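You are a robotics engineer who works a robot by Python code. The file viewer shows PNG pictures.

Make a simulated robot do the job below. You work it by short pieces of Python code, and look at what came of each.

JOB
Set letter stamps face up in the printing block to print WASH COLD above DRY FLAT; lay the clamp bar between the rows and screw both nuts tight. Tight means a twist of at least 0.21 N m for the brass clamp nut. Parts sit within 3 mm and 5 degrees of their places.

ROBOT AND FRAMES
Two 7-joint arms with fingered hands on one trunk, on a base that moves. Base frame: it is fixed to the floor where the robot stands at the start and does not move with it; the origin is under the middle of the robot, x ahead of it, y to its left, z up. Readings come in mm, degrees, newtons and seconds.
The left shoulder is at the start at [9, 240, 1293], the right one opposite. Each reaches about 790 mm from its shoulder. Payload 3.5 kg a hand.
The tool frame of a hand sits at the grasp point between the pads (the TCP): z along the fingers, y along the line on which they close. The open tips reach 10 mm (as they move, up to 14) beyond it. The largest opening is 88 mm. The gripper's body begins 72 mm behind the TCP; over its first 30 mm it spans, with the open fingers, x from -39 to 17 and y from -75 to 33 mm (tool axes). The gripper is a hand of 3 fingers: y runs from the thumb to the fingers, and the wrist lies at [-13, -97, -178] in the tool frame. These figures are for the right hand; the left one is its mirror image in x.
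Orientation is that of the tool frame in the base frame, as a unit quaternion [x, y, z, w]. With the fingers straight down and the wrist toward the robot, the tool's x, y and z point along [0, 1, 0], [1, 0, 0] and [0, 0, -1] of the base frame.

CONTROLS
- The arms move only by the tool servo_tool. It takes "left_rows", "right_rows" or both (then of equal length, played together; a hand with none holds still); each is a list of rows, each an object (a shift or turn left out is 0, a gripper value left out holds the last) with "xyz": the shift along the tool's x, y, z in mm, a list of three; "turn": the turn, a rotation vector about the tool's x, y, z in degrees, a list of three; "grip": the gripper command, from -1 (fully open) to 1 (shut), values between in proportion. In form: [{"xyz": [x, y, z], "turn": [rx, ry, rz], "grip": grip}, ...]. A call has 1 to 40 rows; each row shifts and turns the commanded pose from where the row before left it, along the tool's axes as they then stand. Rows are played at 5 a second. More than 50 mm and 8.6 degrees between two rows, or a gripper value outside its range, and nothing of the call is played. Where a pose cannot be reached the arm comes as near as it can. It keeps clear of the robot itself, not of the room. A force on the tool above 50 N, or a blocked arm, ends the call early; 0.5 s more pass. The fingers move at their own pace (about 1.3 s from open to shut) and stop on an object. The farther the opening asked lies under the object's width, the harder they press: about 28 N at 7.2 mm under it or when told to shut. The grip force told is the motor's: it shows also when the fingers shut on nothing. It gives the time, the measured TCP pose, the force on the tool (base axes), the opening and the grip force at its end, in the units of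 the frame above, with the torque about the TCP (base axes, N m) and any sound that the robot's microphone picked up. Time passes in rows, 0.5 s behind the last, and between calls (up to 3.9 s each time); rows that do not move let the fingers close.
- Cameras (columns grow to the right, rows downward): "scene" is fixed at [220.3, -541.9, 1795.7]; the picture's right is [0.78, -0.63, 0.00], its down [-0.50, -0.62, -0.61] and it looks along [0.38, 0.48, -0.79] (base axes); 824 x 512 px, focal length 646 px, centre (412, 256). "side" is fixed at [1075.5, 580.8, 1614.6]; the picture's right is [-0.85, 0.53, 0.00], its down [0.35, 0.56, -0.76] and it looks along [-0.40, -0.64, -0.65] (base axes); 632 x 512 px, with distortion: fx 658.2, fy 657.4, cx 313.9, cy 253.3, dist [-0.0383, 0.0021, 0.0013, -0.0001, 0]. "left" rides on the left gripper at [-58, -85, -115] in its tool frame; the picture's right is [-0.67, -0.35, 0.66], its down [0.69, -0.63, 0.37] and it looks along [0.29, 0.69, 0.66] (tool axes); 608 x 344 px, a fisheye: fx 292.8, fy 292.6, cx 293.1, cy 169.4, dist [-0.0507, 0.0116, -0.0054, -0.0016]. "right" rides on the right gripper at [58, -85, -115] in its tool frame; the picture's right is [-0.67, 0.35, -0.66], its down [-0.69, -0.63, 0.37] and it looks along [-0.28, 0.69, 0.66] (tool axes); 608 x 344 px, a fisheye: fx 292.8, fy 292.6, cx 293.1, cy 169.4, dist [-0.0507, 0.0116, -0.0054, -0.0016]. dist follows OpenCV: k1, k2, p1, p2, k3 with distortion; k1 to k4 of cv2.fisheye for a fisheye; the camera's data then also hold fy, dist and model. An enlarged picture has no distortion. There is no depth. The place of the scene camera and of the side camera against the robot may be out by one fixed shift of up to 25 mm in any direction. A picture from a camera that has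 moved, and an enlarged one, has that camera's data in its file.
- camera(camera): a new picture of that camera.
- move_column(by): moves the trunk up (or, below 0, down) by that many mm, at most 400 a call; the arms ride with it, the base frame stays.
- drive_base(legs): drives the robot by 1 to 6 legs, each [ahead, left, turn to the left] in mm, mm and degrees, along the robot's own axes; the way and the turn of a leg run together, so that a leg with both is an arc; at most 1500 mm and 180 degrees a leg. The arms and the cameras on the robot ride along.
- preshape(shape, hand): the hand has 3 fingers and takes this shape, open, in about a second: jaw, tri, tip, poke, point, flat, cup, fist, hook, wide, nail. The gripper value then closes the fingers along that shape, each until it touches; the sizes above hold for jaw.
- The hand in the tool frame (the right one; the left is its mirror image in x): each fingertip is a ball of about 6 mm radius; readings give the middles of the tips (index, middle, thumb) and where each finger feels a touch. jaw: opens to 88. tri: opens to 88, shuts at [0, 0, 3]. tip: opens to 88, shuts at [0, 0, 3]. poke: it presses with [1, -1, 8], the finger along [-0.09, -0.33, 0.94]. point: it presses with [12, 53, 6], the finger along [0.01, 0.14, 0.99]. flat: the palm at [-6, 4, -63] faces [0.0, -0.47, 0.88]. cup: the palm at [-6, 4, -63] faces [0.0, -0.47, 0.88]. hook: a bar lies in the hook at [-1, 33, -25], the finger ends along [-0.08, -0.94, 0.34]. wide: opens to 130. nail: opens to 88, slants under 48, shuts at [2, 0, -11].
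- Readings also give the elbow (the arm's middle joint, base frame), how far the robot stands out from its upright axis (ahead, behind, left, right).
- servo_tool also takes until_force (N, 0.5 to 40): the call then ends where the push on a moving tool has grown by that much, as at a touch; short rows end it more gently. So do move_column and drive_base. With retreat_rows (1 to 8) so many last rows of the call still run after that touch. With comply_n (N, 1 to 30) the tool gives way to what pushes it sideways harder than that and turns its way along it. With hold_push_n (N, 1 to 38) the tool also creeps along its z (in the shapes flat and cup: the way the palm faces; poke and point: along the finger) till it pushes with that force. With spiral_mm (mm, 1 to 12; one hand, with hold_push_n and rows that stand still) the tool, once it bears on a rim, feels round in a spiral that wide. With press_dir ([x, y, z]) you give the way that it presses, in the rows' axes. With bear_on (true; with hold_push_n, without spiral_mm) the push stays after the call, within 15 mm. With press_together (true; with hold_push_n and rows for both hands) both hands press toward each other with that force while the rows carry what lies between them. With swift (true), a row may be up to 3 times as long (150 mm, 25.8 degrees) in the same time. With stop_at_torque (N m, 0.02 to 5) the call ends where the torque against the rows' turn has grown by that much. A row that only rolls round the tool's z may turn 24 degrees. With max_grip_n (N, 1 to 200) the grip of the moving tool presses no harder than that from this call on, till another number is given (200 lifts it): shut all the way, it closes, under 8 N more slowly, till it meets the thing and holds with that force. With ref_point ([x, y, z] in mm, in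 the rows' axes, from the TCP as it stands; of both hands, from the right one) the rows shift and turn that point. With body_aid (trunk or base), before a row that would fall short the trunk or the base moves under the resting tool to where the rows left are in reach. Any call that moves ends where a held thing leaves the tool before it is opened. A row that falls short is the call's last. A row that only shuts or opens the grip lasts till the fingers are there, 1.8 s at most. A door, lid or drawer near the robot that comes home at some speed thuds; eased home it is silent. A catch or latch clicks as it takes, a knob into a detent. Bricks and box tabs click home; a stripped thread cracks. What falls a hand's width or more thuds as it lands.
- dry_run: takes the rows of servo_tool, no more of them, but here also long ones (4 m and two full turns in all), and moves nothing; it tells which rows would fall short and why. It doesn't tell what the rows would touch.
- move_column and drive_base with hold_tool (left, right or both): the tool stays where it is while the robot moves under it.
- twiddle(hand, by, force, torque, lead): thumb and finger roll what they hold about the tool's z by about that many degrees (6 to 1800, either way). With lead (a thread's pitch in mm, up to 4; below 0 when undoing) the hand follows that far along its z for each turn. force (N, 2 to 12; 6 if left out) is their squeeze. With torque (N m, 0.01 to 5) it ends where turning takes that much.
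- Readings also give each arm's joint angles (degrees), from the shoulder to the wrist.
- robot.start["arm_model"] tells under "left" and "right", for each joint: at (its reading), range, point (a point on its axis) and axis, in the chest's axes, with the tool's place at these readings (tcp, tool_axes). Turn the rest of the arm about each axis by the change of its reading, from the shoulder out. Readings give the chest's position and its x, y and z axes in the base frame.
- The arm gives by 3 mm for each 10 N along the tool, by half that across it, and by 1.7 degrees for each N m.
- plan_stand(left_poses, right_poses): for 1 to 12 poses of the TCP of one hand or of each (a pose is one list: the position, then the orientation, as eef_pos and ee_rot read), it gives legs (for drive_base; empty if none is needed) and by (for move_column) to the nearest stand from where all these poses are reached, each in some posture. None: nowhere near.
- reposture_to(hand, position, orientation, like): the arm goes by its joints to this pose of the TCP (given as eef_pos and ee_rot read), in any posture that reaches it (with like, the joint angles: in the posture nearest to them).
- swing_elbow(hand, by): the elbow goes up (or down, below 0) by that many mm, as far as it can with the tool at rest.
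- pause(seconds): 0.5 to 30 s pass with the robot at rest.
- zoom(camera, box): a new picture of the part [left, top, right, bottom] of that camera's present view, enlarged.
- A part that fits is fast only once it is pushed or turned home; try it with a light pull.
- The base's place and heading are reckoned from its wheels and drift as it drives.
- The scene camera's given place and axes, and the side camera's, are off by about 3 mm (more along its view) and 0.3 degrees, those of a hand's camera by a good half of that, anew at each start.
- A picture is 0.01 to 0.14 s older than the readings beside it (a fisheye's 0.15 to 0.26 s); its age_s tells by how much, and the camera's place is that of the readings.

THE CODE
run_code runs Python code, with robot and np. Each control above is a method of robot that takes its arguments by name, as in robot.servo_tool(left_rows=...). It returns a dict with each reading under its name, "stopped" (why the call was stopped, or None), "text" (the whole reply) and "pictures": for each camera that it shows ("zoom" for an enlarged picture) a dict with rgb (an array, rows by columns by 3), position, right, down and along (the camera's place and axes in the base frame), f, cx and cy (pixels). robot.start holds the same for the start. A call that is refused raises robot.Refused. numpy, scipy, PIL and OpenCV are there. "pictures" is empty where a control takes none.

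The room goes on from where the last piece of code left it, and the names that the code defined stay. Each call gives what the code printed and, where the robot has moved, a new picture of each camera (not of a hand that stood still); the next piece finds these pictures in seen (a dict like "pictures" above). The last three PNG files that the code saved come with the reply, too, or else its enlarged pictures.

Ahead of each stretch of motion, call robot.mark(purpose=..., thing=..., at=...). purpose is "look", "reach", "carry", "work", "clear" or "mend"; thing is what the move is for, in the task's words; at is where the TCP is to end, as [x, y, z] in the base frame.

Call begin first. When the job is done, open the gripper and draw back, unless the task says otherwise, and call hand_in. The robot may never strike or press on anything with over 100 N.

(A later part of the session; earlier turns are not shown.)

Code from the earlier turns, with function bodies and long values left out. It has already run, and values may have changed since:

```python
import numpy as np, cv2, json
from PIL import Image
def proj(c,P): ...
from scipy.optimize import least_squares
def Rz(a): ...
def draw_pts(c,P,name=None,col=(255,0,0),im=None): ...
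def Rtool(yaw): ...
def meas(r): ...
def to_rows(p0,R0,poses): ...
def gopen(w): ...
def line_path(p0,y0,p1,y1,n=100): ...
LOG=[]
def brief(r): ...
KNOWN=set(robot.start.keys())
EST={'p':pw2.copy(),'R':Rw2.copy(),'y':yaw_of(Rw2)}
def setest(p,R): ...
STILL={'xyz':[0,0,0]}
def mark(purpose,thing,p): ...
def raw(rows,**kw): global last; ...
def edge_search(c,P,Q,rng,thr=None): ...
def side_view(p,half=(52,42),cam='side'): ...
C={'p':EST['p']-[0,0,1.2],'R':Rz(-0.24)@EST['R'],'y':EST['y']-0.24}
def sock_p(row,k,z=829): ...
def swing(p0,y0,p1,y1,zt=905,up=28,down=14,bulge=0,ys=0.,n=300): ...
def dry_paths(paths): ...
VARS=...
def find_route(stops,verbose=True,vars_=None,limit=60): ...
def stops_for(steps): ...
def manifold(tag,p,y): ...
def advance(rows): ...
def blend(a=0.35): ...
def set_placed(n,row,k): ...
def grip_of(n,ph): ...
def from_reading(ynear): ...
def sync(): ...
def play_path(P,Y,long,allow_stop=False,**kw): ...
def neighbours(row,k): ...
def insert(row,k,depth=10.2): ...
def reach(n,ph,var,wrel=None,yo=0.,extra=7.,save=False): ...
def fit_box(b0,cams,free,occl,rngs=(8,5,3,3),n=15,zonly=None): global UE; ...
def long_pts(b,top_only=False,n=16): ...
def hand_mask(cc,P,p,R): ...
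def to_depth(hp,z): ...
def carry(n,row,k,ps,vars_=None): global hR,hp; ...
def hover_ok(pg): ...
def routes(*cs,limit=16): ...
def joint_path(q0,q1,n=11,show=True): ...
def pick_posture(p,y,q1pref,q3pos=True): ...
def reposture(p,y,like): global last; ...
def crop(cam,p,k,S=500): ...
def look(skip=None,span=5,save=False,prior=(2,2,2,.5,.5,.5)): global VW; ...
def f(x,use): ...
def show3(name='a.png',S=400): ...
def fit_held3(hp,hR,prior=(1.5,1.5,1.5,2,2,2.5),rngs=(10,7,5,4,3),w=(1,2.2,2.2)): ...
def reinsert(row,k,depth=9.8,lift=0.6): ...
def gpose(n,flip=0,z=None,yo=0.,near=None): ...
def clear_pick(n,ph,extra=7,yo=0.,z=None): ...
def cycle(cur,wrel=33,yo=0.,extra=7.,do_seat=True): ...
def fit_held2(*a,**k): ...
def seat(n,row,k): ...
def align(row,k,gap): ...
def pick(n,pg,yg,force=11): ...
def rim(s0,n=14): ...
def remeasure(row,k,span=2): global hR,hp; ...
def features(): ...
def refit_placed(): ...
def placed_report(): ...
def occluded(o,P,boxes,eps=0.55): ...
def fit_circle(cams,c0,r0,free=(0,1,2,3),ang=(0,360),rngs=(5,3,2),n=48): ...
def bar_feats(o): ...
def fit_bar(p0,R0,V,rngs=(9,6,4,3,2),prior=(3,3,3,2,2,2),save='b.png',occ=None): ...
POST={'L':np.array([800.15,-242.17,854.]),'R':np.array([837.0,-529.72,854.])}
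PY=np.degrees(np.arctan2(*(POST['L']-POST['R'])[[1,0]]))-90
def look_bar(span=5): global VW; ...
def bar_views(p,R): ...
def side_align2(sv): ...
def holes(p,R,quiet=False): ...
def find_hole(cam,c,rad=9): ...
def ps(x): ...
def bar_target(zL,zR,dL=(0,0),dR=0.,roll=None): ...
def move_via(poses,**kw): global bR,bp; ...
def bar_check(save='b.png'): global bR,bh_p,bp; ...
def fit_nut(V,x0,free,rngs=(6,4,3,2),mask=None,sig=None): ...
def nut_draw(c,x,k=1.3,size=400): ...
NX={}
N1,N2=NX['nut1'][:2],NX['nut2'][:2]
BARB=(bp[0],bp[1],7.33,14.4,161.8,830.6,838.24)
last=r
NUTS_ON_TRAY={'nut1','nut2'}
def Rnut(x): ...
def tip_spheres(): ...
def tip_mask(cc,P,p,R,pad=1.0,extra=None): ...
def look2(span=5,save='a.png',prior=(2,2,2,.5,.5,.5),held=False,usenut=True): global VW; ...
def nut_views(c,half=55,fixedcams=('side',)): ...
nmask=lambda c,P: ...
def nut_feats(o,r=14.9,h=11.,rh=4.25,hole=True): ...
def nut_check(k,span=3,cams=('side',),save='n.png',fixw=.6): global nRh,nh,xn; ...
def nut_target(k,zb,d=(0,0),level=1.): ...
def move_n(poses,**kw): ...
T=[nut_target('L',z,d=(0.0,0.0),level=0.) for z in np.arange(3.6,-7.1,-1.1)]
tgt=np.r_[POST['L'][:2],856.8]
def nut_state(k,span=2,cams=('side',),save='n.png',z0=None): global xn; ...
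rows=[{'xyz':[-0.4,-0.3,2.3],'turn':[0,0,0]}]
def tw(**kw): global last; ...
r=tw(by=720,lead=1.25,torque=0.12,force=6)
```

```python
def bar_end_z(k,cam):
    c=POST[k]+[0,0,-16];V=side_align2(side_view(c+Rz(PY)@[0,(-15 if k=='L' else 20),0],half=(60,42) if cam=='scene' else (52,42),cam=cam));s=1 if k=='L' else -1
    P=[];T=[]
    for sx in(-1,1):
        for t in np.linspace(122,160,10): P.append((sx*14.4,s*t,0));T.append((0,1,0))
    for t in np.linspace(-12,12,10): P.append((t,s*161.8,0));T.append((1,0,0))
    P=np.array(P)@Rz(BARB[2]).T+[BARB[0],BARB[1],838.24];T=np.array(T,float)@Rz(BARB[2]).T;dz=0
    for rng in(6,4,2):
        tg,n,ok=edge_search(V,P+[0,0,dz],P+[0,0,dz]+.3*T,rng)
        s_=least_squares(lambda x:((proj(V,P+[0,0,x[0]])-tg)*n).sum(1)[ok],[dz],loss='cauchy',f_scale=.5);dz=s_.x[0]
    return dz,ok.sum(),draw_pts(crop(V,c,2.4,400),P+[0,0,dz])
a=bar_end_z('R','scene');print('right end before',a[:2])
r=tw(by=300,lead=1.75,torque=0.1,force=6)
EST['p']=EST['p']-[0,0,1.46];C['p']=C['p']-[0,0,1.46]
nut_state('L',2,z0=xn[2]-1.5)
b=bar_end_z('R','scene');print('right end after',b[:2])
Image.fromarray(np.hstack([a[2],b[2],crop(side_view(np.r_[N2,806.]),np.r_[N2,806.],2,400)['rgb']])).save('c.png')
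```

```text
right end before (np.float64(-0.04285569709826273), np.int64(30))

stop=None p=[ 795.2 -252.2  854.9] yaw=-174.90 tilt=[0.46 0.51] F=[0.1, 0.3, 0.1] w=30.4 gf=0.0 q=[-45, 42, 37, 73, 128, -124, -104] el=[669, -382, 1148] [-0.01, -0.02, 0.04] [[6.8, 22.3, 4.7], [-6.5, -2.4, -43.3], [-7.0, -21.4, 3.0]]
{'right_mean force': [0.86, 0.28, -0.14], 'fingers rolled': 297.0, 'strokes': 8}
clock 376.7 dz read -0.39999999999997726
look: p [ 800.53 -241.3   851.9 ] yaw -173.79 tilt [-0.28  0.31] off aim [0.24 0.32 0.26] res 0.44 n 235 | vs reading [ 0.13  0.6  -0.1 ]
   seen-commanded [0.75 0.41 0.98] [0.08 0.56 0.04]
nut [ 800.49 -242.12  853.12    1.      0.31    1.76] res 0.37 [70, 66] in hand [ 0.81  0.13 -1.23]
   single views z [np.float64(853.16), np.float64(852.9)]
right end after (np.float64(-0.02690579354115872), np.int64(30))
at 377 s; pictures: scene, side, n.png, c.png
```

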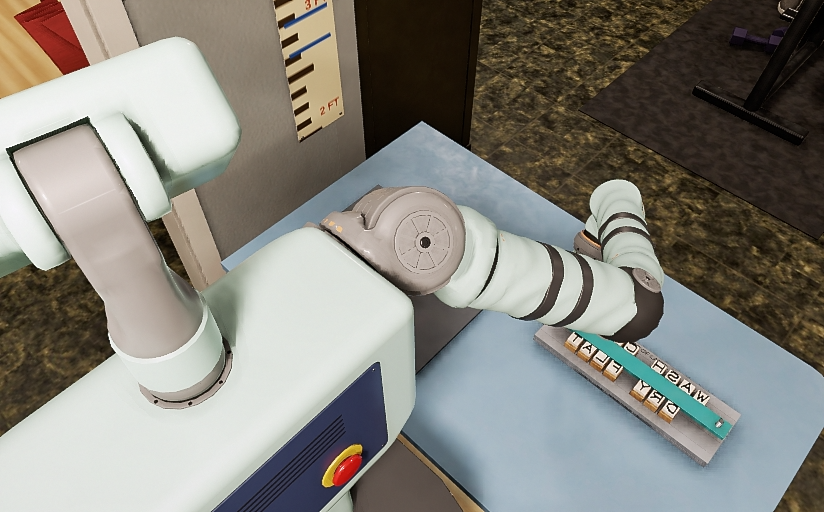

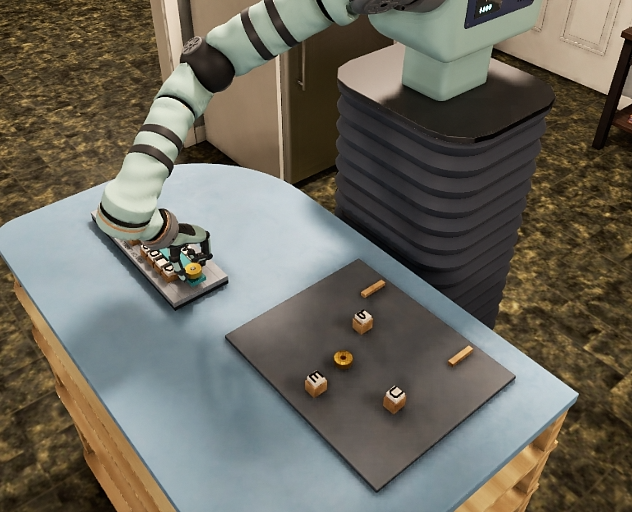

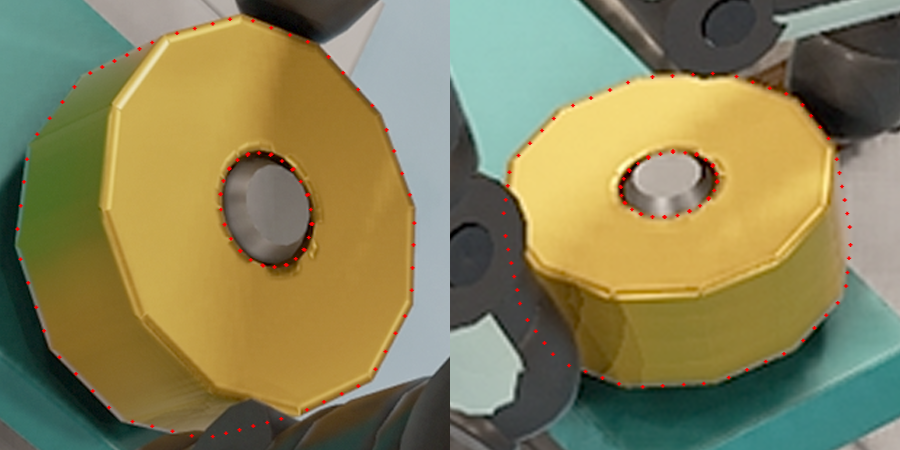

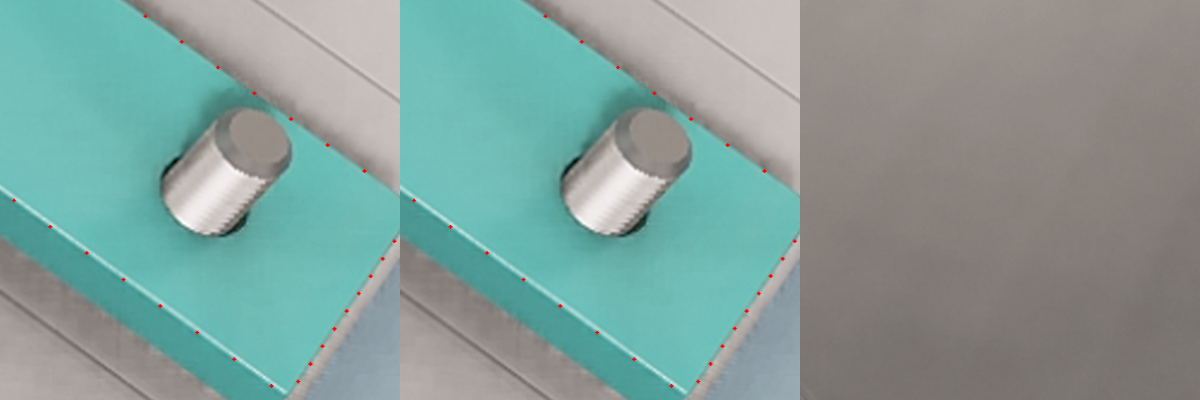

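```python
r=tw(by=76,lead=1.7,torque=0.1,force=6)
EST['p']=EST['p']-[0,0,.36];C['p']=C['p']-[0,0,.36]
nut_state('L',2,z0=xn[2]-.4)
b=bar_end_z('R','scene');print('right end after',b[:2])
```

```text
stop=None p=[ 794.5 -252.6  852.7] yaw=-174.90 tilt=[0.46 0.51] F=[0.0, 0.2, -0.8] w=29.5 gf=0.1 q=[-44, 42, 37, 73, 128, -124, -104] el=[668, -381, 1149] [-0.01, -0.02, -0.03] [[5.2, 22.7, 3.2], [-6.5, -2.4, -43.3], [-5.4, -21.8, 3.1]]
{'right_mean force': [1.81, 0.49, 0.55], 'fingers rolled': 74.0, 'strokes': 3}
clock 386.0 dz read -2.199999999999932
look: p [ 800.74 -241.5   851.33] yaw -173.89 tilt [-0.36  0.55] off aim [ 0.21 -0.2  -0.2 ] res 0.42 n 235 | vs reading [1.03 0.81 1.53]
   seen-commanded [0.77 0.1  0.54] [ 0.3   0.51 -0.07]
nut [ 800.5  -242.3   852.7     4.26    0.57    1.5 ] res 0.39 [70, 71] in hand [ 0.76  0.33 -1.37]
   single views z [np.float64(852.59), np.float64(852.64)]
right end after (np.float64(1.0067662163429958), np.int64(30))
at 386 s; pictures: scene, side, n.png
```

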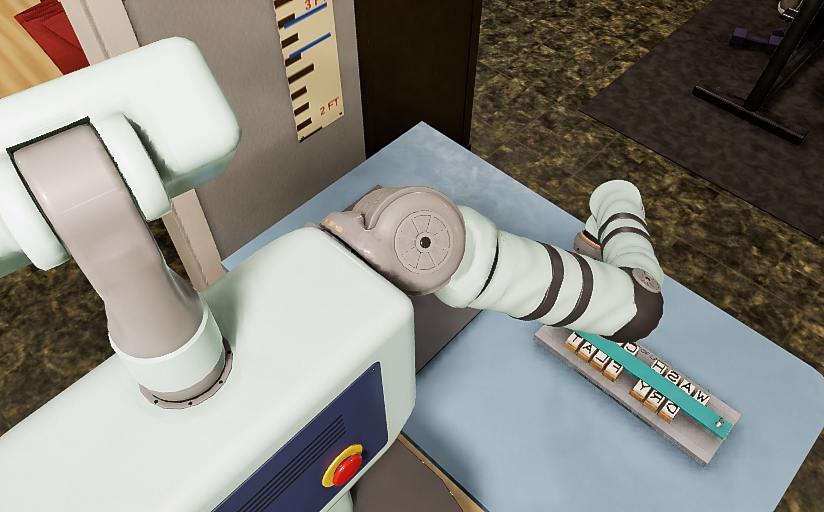

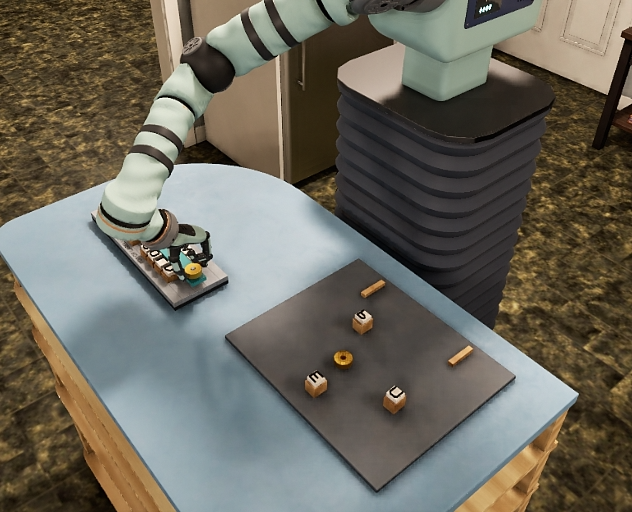

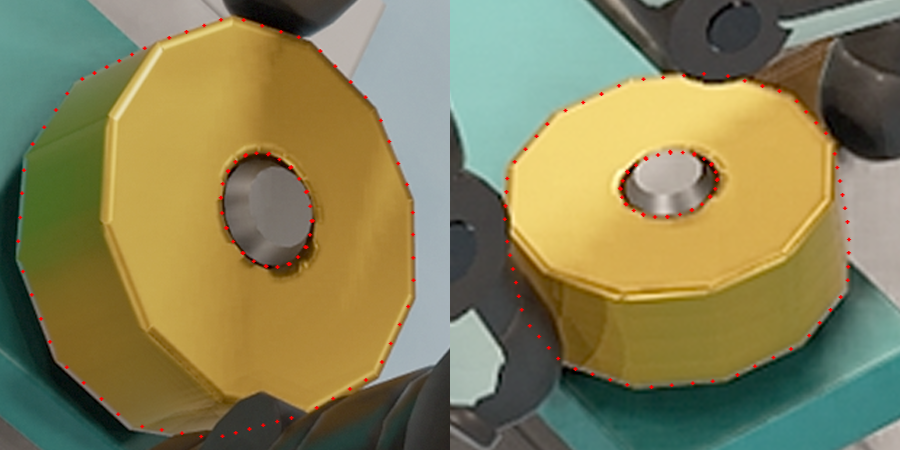

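```python
NUTL=xn.copy()
mark('clear','brass clamp nut',C['p']+[0,0,26])
r=raw([{'xyz':[0,0,0],'turn':[0,0,0],'grip':gopen(44)}]);assert not r['stopped'];print(r['right_fingertips'])
mark('reach','second brass clamp nut',np.r_[N1,818.])
P,Y=swing(C['p'],C['y'],np.r_[N1,840.],93.2,zt=895,up=24,down=14,bulge=None)
r=play_path(P,Y,True,settle=2);print(r['right_fingertips'])
p,R=look2(6)
V=nut_views(NX['nut1'][:3]-[0,0,5]);x0=NX['nut1'].copy();x0[6:8]=14.85,11
x,e,n=fit_nut(V,x0,(0,1,2,3),mask=nmask);print(x,e,n,'in hand',R.T@(x[:3]-p))
Image.fromarray(np.hstack([nut_draw(c,x,k,450) for c,k in zip(V,(.9,2))])).save('n.png')
```

```text
stop=None p=[ 794.5 -252.6  852.7] yaw=-174.90 tilt=[0.46 0.51] F=[0.5, 0.1, -0.5] w=42.7 gf=0.0 q=[-44, 42, 37, 73, 128, -124, -104] el=[668, -381, 1149]
    {'right_mean force': [0.06, 0.15, -0.03]}
[[0.6, 28.2, 3.2], [-7.1, -3.0, -39.5], [-0.6, -28.8, 2.6]]
17 rows stop=None p=[674.2  28.2 840.1] yaw=92.29 tilt=[ 0.69 -0.1 ] F=[-0.2, -0.4, 0.1] w=43.0 gf=0.1 q=[-28, 21, 27, 107, 64, -66, -8] el=[584, -334, 1042] | reading-aim [-0.52 -0.59 -2.8 ]
[[0.6, 28.2, 3.2], [-7.1, -3.0, -39.5], [-0.3, -28.7, 2.3]]
look: p [675.47  37.64 835.69] yaw 93.58 tilt [ 0.3  -0.02] off aim [ 0.3   0.64 -4.31] res 0.39 n 322 | vs reading [ 0.82  1.23 -1.51]
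[675.24  36.96 820.57   3.04   0.     0.    14.85  11.  ] 0.3021483168657451 [73, 55] in hand [ 0.35 -0.66 15.12]
at 391 s; pictures: scene, right, side, a.png, n.png
```

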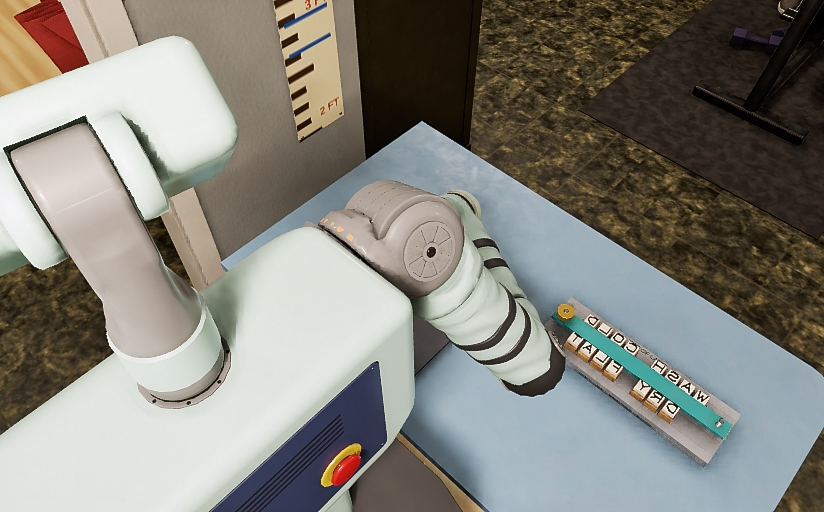

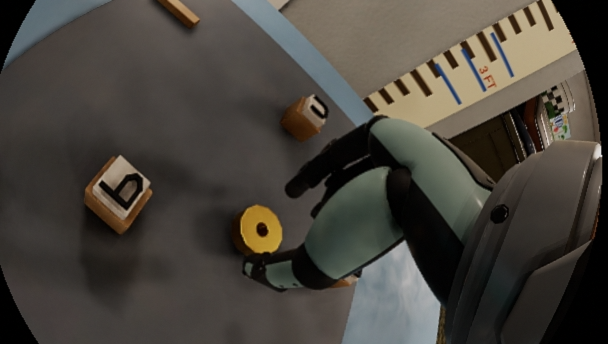

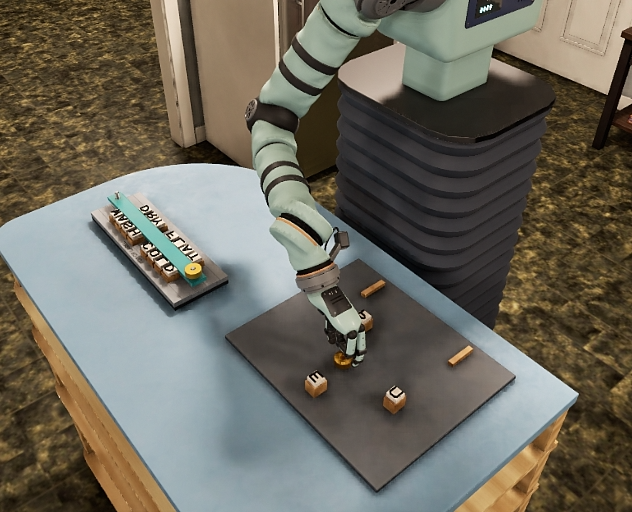

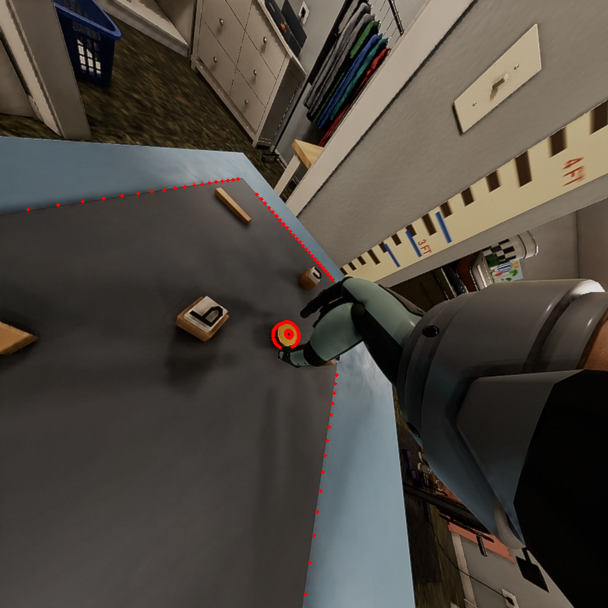

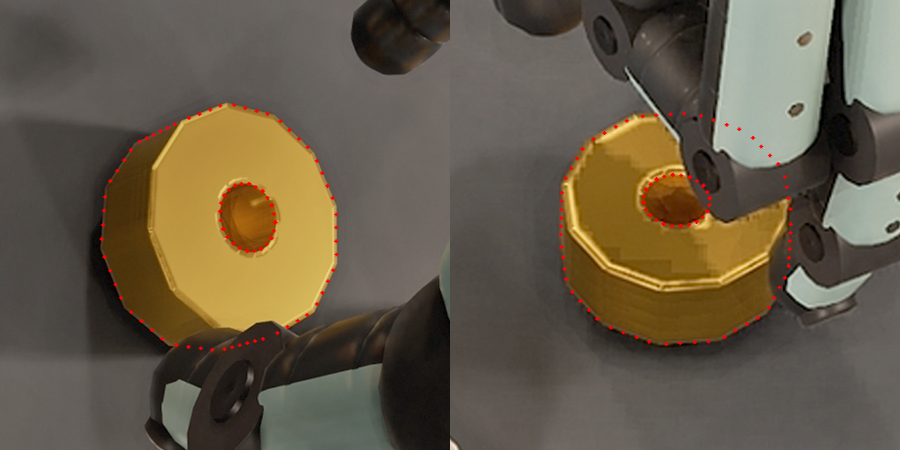

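```python
NX['nut1']=x.copy();NX['nut1'][2]=820.35;blend(.4)
tgt=np.r_[x[:2],818.6]-Rtool(93.2)@[0.2,-.3,0]
P,Y=line_path(EST['p'],EST['y'],tgt,93.1,50)
r=play_path(P,Y,False,g=gopen(38),gat=0,settle=2,until_force=4)
print(r['right_fingertips'])
p,R=look2(2,save=None);V=nut_views(NX['nut1'][:3]-[0,0,5]);x2,e,n=fit_nut(V[:1],NX['nut1'],(0,1,2,3),mask=nmask);print(x2,e,n,'nut in hand',R.T@(NX['nut1'][:3]-p),R.T@(x2[:3]-p))
```

```text
seen-commanded [ 0.3   0.64 -4.32] [-0.02 -0.3   0.38]
5 rows stop=None p=[674.5  28.3 822.6] yaw=91.83 tilt=[ 0.47 -0.45] F=[0.8, -0.8, -0.3] w=37.5 gf=0.0 q=[-27, 20, 27, 104, 63, -63, -10] el=[577, -328, 1041] | reading-aim [-0.48 -0.75  1.1 ]
[[-0.5, 24.6, 2.5], [-6.6, -2.9, -40.0], [-0.3, -24.7, 1.9]]
look: p [674.75  35.23 819.38] yaw 92.86 tilt [ 0.19 -0.4 ] off aim [-0.67 -2.04  0.78] res 0.51 n 344 | vs reading [-0.19 -1.29 -0.32]
[674.5   35.73 821.98   2.9    0.     0.    14.85  11.  ] 0.12398861004797394 [69] nut in hand [-0.58  1.69 -0.99] [ 0.22  0.5  -2.61]
at 392 s; pictures: scene, right, side, 1779_zoom.png, 1781_zoom.png, 1782_zoom.png
```

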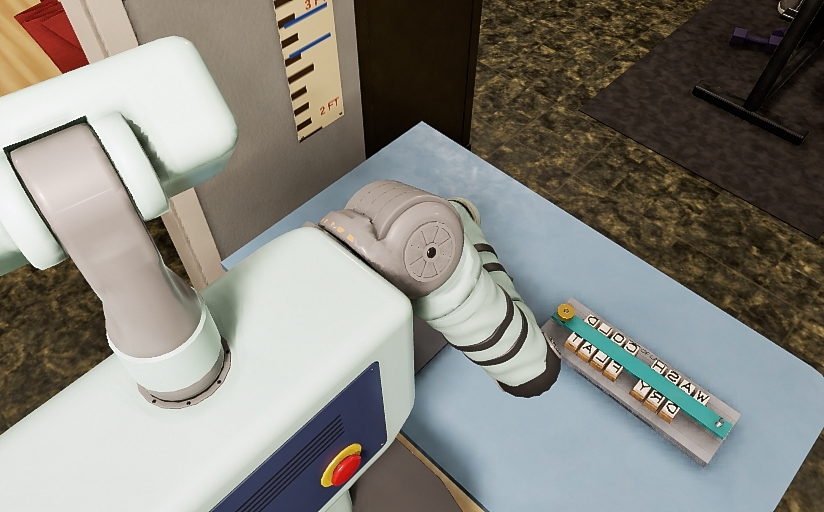

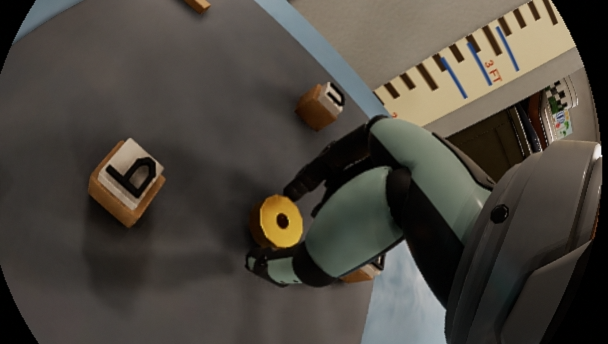

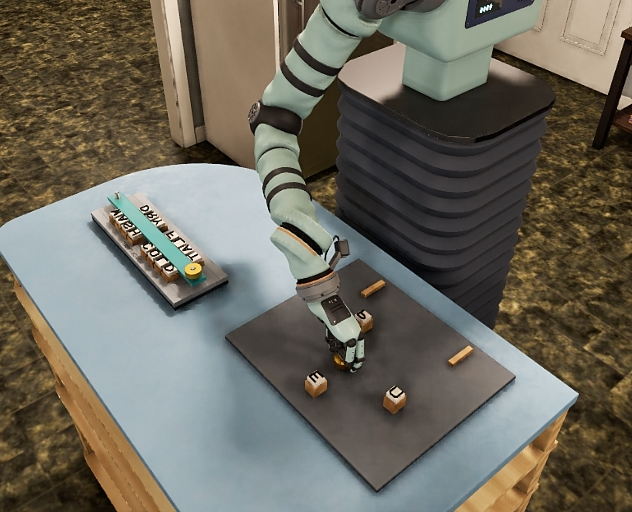

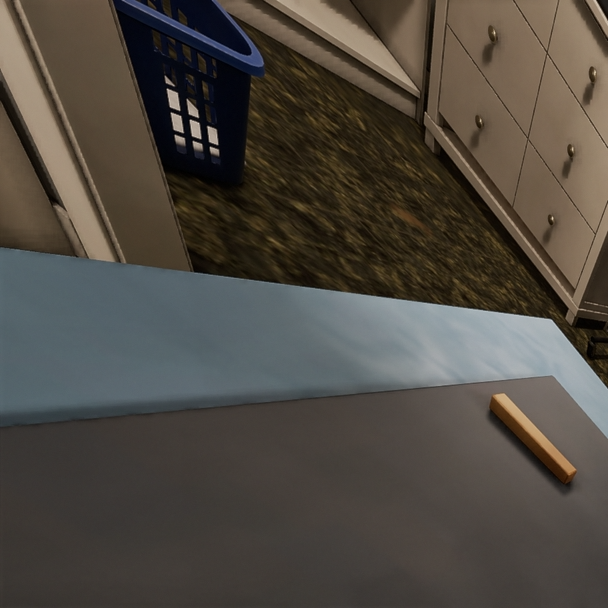

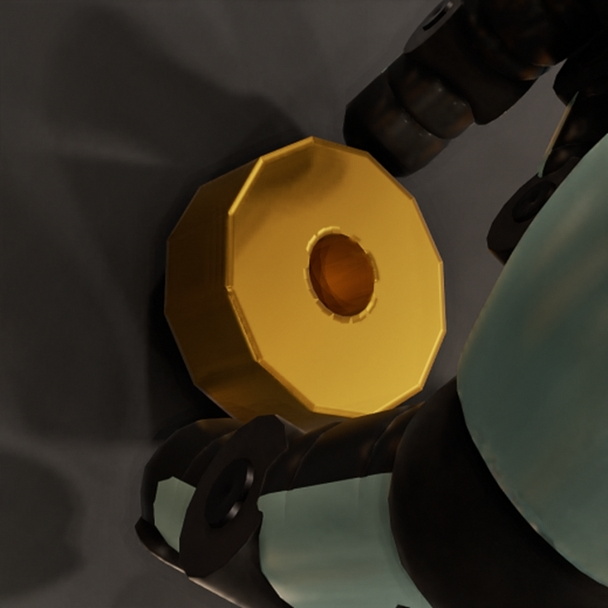

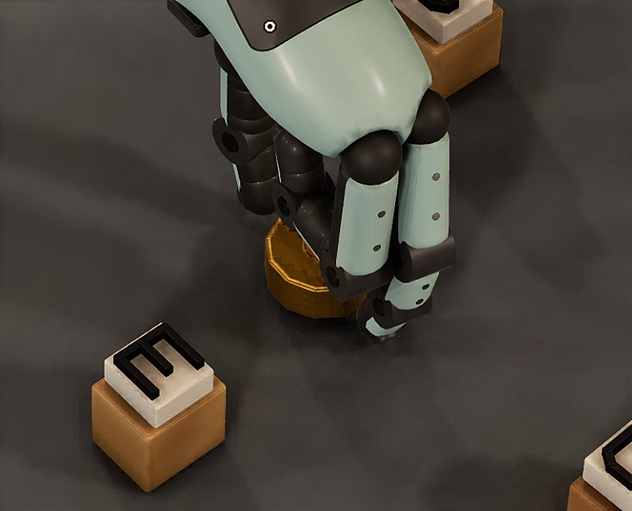

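```python
blend(.3)
rows=[{'xyz':[0.1,1.0,0.4],'turn':[0,0,0],'grip':gopen(34)},{'xyz':[0,0,0],'turn':[0,0,0],'grip':1},dict(STILL),dict(STILL)]
r=raw(rows,max_grip_n=8);advance(rows);EST['p']=EST['p']+EST['R']@[0.1,1.,.4]
print(r['right_fingertips'])
p,R=look2(2,save=None)
V=nut_views(x[:3]);x2,e,n=fit_nut(V,NX['nut1'],(0,1,2,3,4,5),mask=nmask);print(x2,e,n,'in hand',R.T@(x2[:3]-p))
Image.fromarray(np.hstack([nut_draw(c,x2,k,450) for c,k in zip(V,(1.0,2))])).save('n.png')
for v in VARS[:5]:
    pa=swing(C['p'],C['y'],np.r_[POST['R'][:2],872.],7.,zt=905,up=30,down=8,**v);print(v,dry_paths([pa]))
```

```text
seen-commanded [-0.44 -1.66 -1.81] [-0.42 -0.38 -0.01]
stop=None p=[674.2  28.  820.4] yaw=91.83 tilt=[ 0.47 -0.45] F=[-0.8, 0.1, -0.4] w=28.6 gf=4.4 q=[-27, 20, 26, 104, 62, -63, -10] el=[577, -328, 1041]
    {'right_mean force': [0.09, 0.17, 0.36], 'right_touch': [[-0.4, 13.4, 3.4], None, [-1.1, -15.7, 1.9]]}
[[-0.4, 18.4, 2.6], [-7.1, -2.8, -44.2], [-0.7, -21.1, 2.3]]
look: p [674.48  35.93 818.7 ] yaw 92.94 tilt [ 0.33 -0.45] off aim [-0.13 -0.29 -0.27] res 0.45 n 282 | vs reading [-0.17 -0.28  1.2 ]
[675.52  35.72 820.63   2.13   0.97  -0.34  14.85  11.  ] 0.37728394689287786 [62, 36] in hand [-1.04 -0.28 -1.92]
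{'bulge': None} (0, "right hand would fall short: row 10, 11, 12 (row 10: the arm would meet the robot's body; short by 22.0 mm and 3.0 degrees; another posture of the arm reaches the last pose; with body_aid the robot looks for a place from which the rows are in reach)")
{'bulge': 0} (1, 'every row is in reach')
{'bulge': 0, 'ys': -1} (1, 'every row is in reach')
{'bulge': 0, 'ys': 1} (1, 'every row is in reach')
{'bulge': 45} (1, 'every row is in reach')
at 394 s; pictures: scene, right, side, n.png
```

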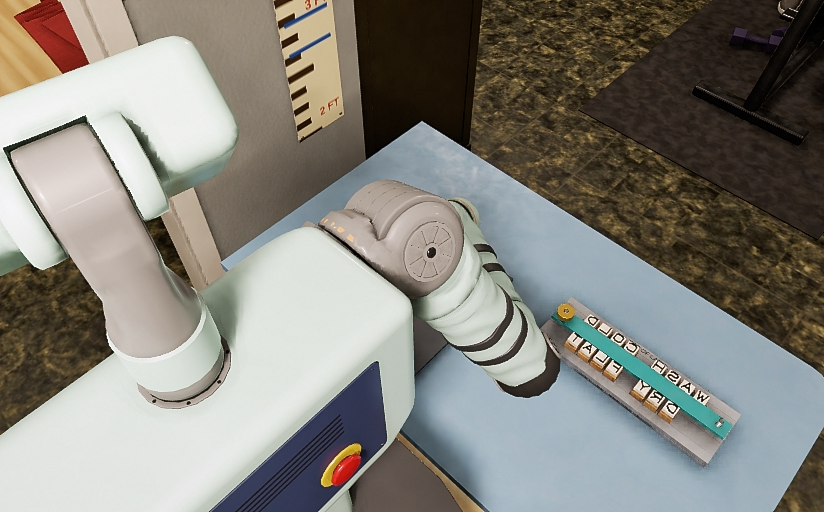

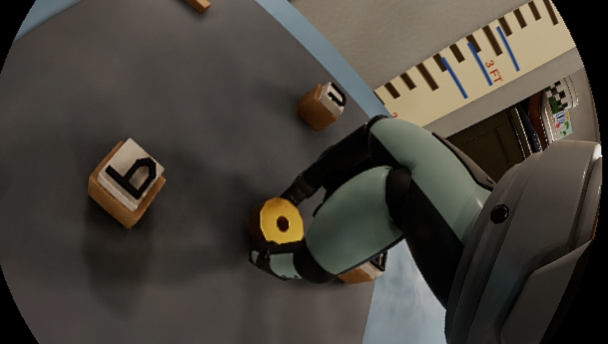

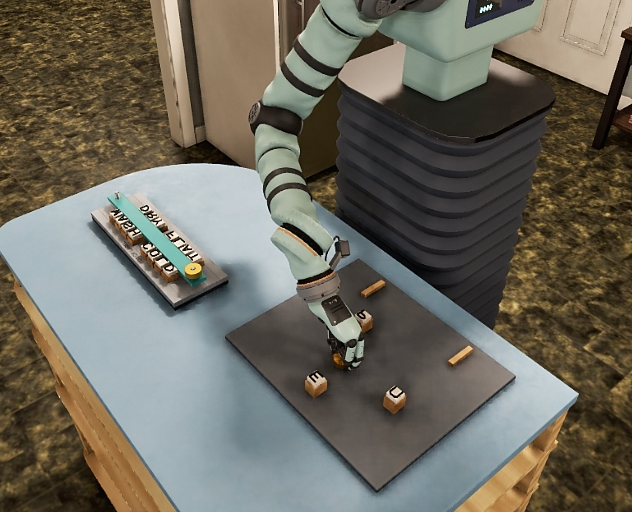

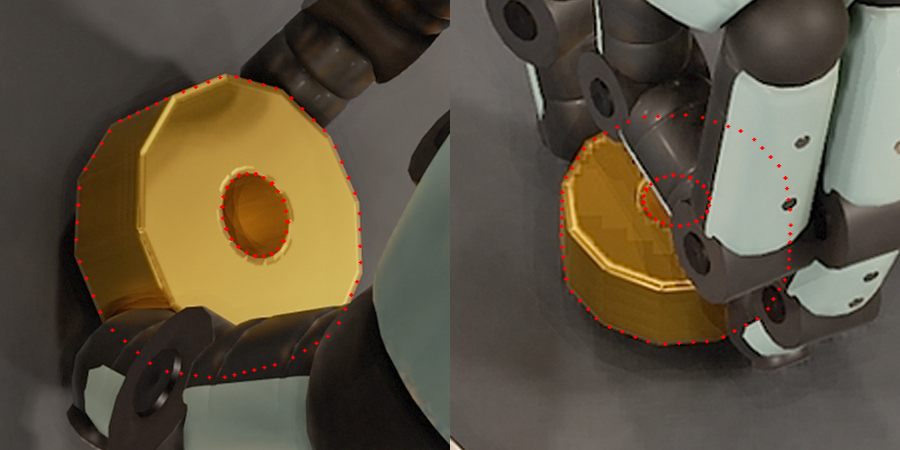

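```python
nh=R.T@(x2[:3]-p);nRh=R.T@Rnut(x2);NUTS_ON_TRAY.discard('nut1');blend(.3)
mark('carry','second brass clamp nut',np.r_[POST['R'][:2],857.])
P,Y=swing(C['p'],C['y'],np.r_[POST['R'][:2],875.],7.,zt=905,up=30,down=8,bulge=0)
r=play_path(P,Y,True,head=[dict(STILL),dict(STILL)],settle=2)
print(r['right_fingertips'],r.get('right_touch'),r.get('right_mean force'))
d=nut_check('R',6,cams=('side','scene'))
```

```text
seen-commanded [-0.43 -1.45 -1.55] [-0.34 -0.4   0.08]
24 rows stop=None p=[ 823.  -540.7  878.5] yaw=6.08 tilt=[0.39 0.26] F=[0.2, -0.3, 0.1] w=25.8 gf=7.8 q=[-59, -2, 74, 78, 87, -49, -13] el=[461, -483, 1135] | reading-aim [-3.91 -0.16  0.6 ]
[[1.1, 16.6, 3.0], [-7.0, -2.2, -49.2], [1.1, -20.1, 2.7]] [[-1.4, 14.5, 3.5], None, [-0.2, -15.7, 1.5]] [-0.12, -0.16, -0.72]
look: p [ 833.13 -531.23  876.07] yaw 7.04 tilt [0.52 0.29] off aim [-3.87 -1.51  1.07] res 0.40 n 254 | vs reading [ 0.04 -1.36  0.47]
   seen-commanded [-3.86 -1.52  1.08] [ 0.28 -0.52  0.04]
nut [ 833.46 -532.8   876.81  -84.      0.13   -1.32] res 0.45 [61, 70, 2] in hand [-1.59  0.14 -0.75] | body bottom vs post top [-3.29 -3.05 11.82]
   hand cam alone [ 832.18 -532.35  878.52  -84.25    0.78    0.1 ] [-4.84 -2.48 13.52]
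at 399 s; pictures: scene, right, side, n.png
```

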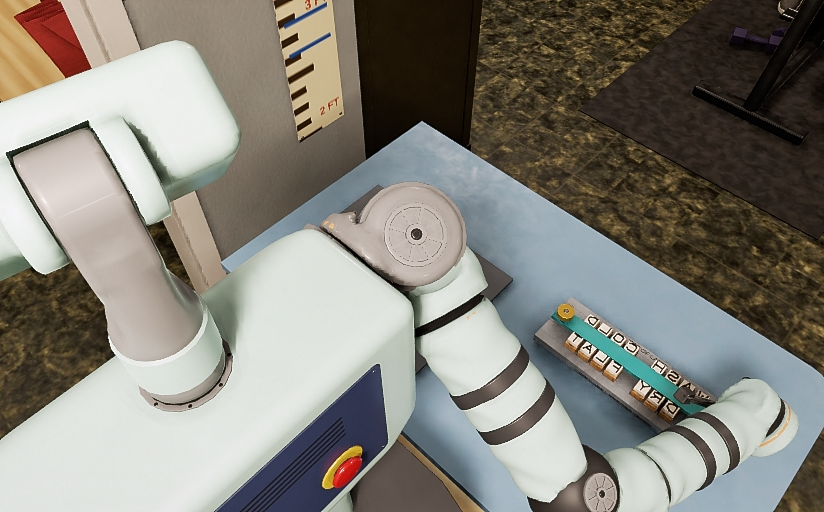

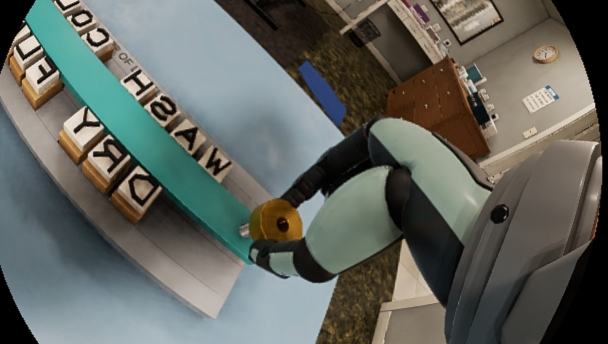

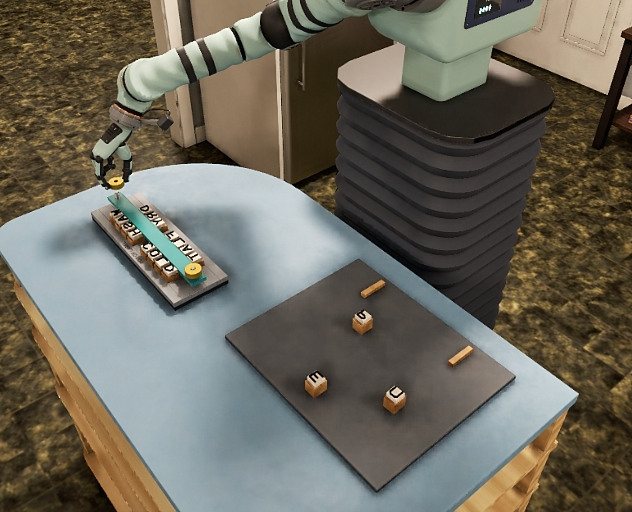

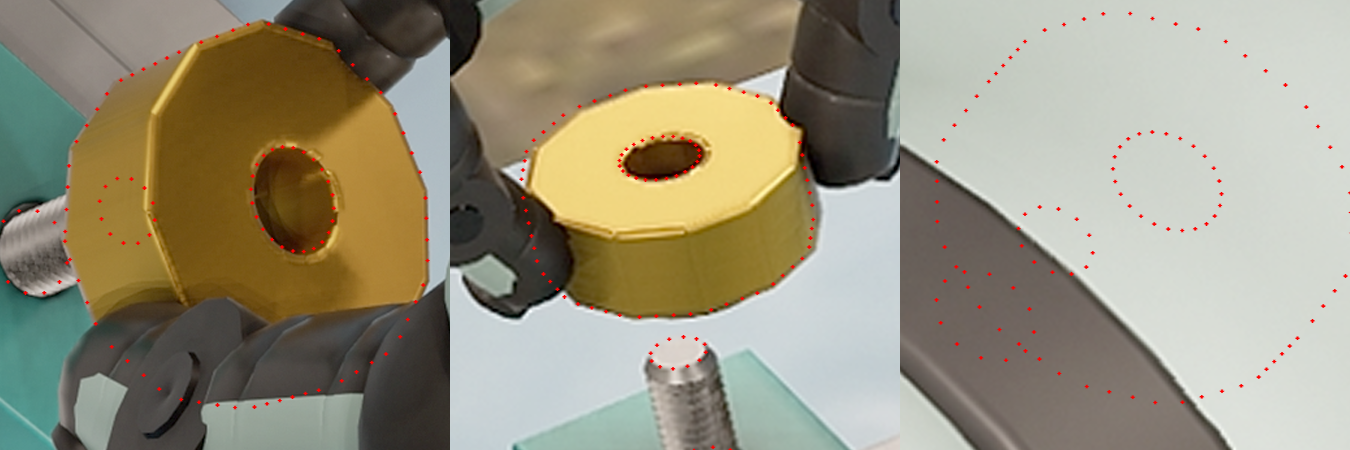

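```python
def align_post(sv,k):
    a=np.radians(np.arange(0,360,20));U=np.c_[np.cos(a),np.sin(a),0*a];o=np.array(sv['position'])-POST[k];n_=np.cross(o,[0,0,1.]);n_/=np.linalg.norm(n_)
    P=np.vstack([POST[k]+s*4.0*n_-[0,0,z] for s in(-1,1) for z in np.linspace(3,14,10)]);T=np.tile([0,0,1.],(len(P),1))
    tg,n,ok=edge_search(sv,P,P+T*.3,3);s=least_squares(lambda x:((proj(sv,P)+[x[0],0]-tg)*n).sum(1)[ok],[0.],loss='cauchy',f_scale=.5)
    print('   post shift px',s.x,ok.sum(),'mm/px %.2f'%(np.linalg.norm(o)/sv['f']));sv=dict(sv);sv['cx']+=s.x[0];return sv
def nut_fine(k,w=1.6):
    global xn,nh,nRh
    p,R=EST['p'],EST['R'];V=nut_views(xn[:3]-[0,0,6]);V[1]=align_post(side_align2(V[1]),k);V[1]['w']=w;V[0]['w']=.3
    xn,e,n=fit_nut(V,xn,(0,1,2,3,4,5,6),mask=nmask,rngs=(8,6,4,3));nh=R.T@(xn[:3]-p);nRh=R.T@Rnut(xn);b=xn[:3]-11*Rnut(xn)[:,2]
    print('fine',xn,'res %.2f'%e,n,'in hand',nh,'| bottom vs post',b-POST[k]);ims=[]
    for cam,kk in zip(V,(1.3,3)):
        cc=crop(cam,xn[:3]-[0,0,9],kk*(1.2 if kk>2 else 1),520);Rn=Rnut(xn);P,T=nut_feats(Rn.T@(np.array(cam['position'])-xn[:3]),xn[6],xn[7]);a=np.radians(np.arange(0,360,30));U=np.c_[np.cos(a),np.sin(a),0*a]
        ims.append(draw_pts(cc,np.vstack([xn[:3]+P@Rn.T,POST[k]+3*U,POST[k]+4.*U-[0,0,15.]])))
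    Image.fromarray(np.hstack(ims)).save('n.png')
nut_fine('R')
T=[nut_target('R',10,d=(-1.6,-1.2),level=.3),nut_target('R',7,d=(-.3,-.2),level=.5),nut_target('R',5.2,d=(-.1,-.1),level=.5)]
r=move_n(T,until_force=2)
d=nut_check('R',2);nut_fine('R')
```

```text
post shift px [-0.37] 20 mm/px 0.35
fine [ 833.05 -532.58  876.63  -83.97    1.28    0.48   14.91   11.  ] res 0.58 [61, 70] in hand [-1.32 -0.24 -0.57] | bottom vs post [-4.04 -2.61 11.63]
stop=None p=[ 828.8 -538.8  872.8] yaw=6.16 tilt=[ 0.42 -0.22] F=[0.3, -0.6, -0.6] w=25.8 gf=7.8 q=[-58, -1, 74, 77, 86, -48, -12] el=[467, -481, 1133]
    {'right_mean force': [-0.38, -0.17, -0.35], 'right_touch': [[-1.2, 13.8, 2.9], None, [-1.2, -16.4, 1.7]]}
look: p [ 837.47 -527.66  869.95] yaw 6.98 tilt [ 0.45 -0.3 ] off aim [0.44 0.95 0.33] res 0.44 n 254 | vs reading [-1.39  0.22  0.05]
   seen-commanded [-2.41 -0.17  1.17] [ 0.27 -0.08 -0.04]
nut [ 837.59 -529.88  871.28  -83.22   -0.65   -0.28] res 0.25 [60, 70] in hand [-2.22 -0.15 -1.32] | body bottom vs post top [ 0.64 -0.28  6.29]
   hand cam alone [ 836.32 -529.32  872.74  -82.38   -0.37    0.34] [-0.74  0.33  7.74]
   post shift px [-0.41] 20 mm/px 0.35
fine [ 837.53 -529.9   871.29  -82.34   -0.39    0.14   14.94   11.  ] res 0.25 [60, 68] in hand [-2.23 -0.21 -1.33] | bottom vs post [ 0.5  -0.25  6.29]
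at 401 s; pictures: scene, right, side, n.png
```

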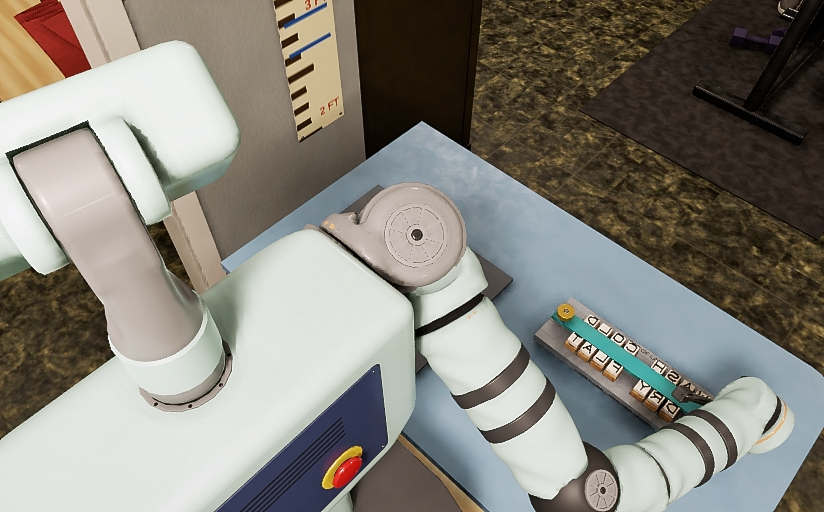

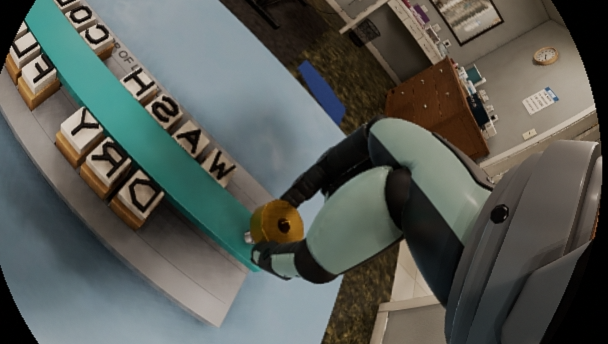

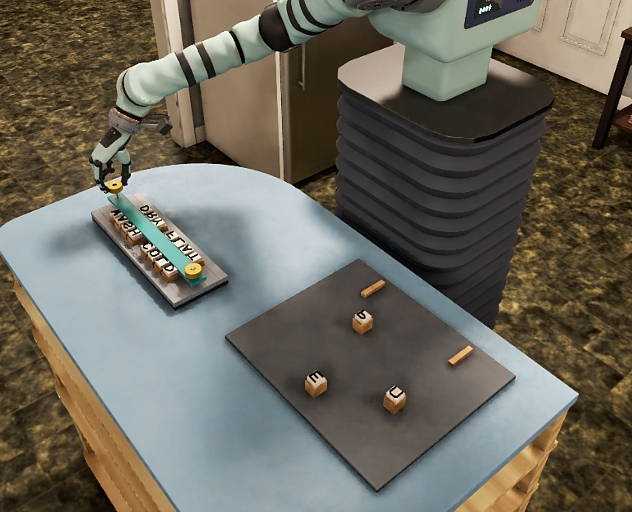

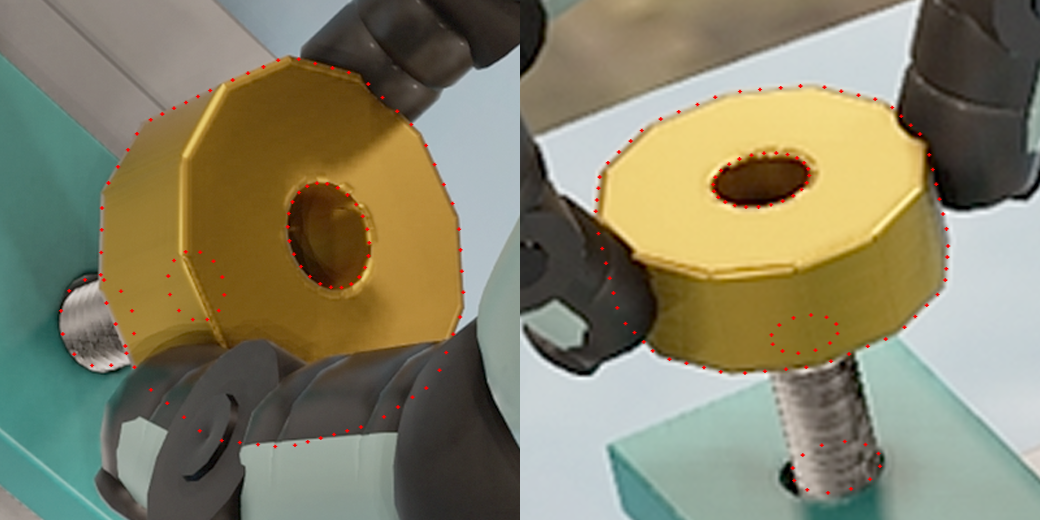

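```python
T=[nut_target('R',z,d=(0.1,-0.05),level=0.) for z in np.r_[4.8,np.arange(3.5,-7.3,-1.07)]]
r=move_n(T,until_force=2.2)
d=nut_check('R',3)
```

```text
stop=stopped in row 13 (right hand): the force on the tool changed by as much as was asked; the commanded pose now lies on the row's line, as far along as the tool got p=[ 826.9 -539.5  859.6] yaw=6.16 tilt=[ 0.26 -0.39] F=[-0.6, 1.0, -0.3] w=25.9 gf=7.9 q=[-57, -1, 74, 74, 86, -47, -15] el=[469, -481, 1126]
    {'right_touch': [[-0.9, 13.1, 2.8], None, [-1.5, -15.7, 3.0]], 'stopped in row 13 (right hand)': "the force on the tool changed by as much as was asked; the commanded pose now lies on the row's line, as far along as the tool got"}
look: p [ 837.63 -527.91  856.15] yaw 7.02 tilt [ 0.47 -0.31] off aim [ 0.66  0.7  -0.55] res 0.46 n 231 | vs reading [ 0.66  0.7  -0.55]
   seen-commanded [ 0.66  0.7  -0.55] [ 0.08 -0.2  -0.12]
nut [ 837.   -530.09  857.7   -82.6    -0.45   -0.7 ] res 0.31 [60, 72] in hand [-2.1  -0.88 -1.55] | body bottom vs post top [ 0.14 -0.46 -7.3 ]
   hand cam alone [ 835.72 -529.53  859.3   -82.05    0.11    0.29] [-1.34  0.21 -5.7 ]
at 404 s; pictures: scene, right, side, n.png
```

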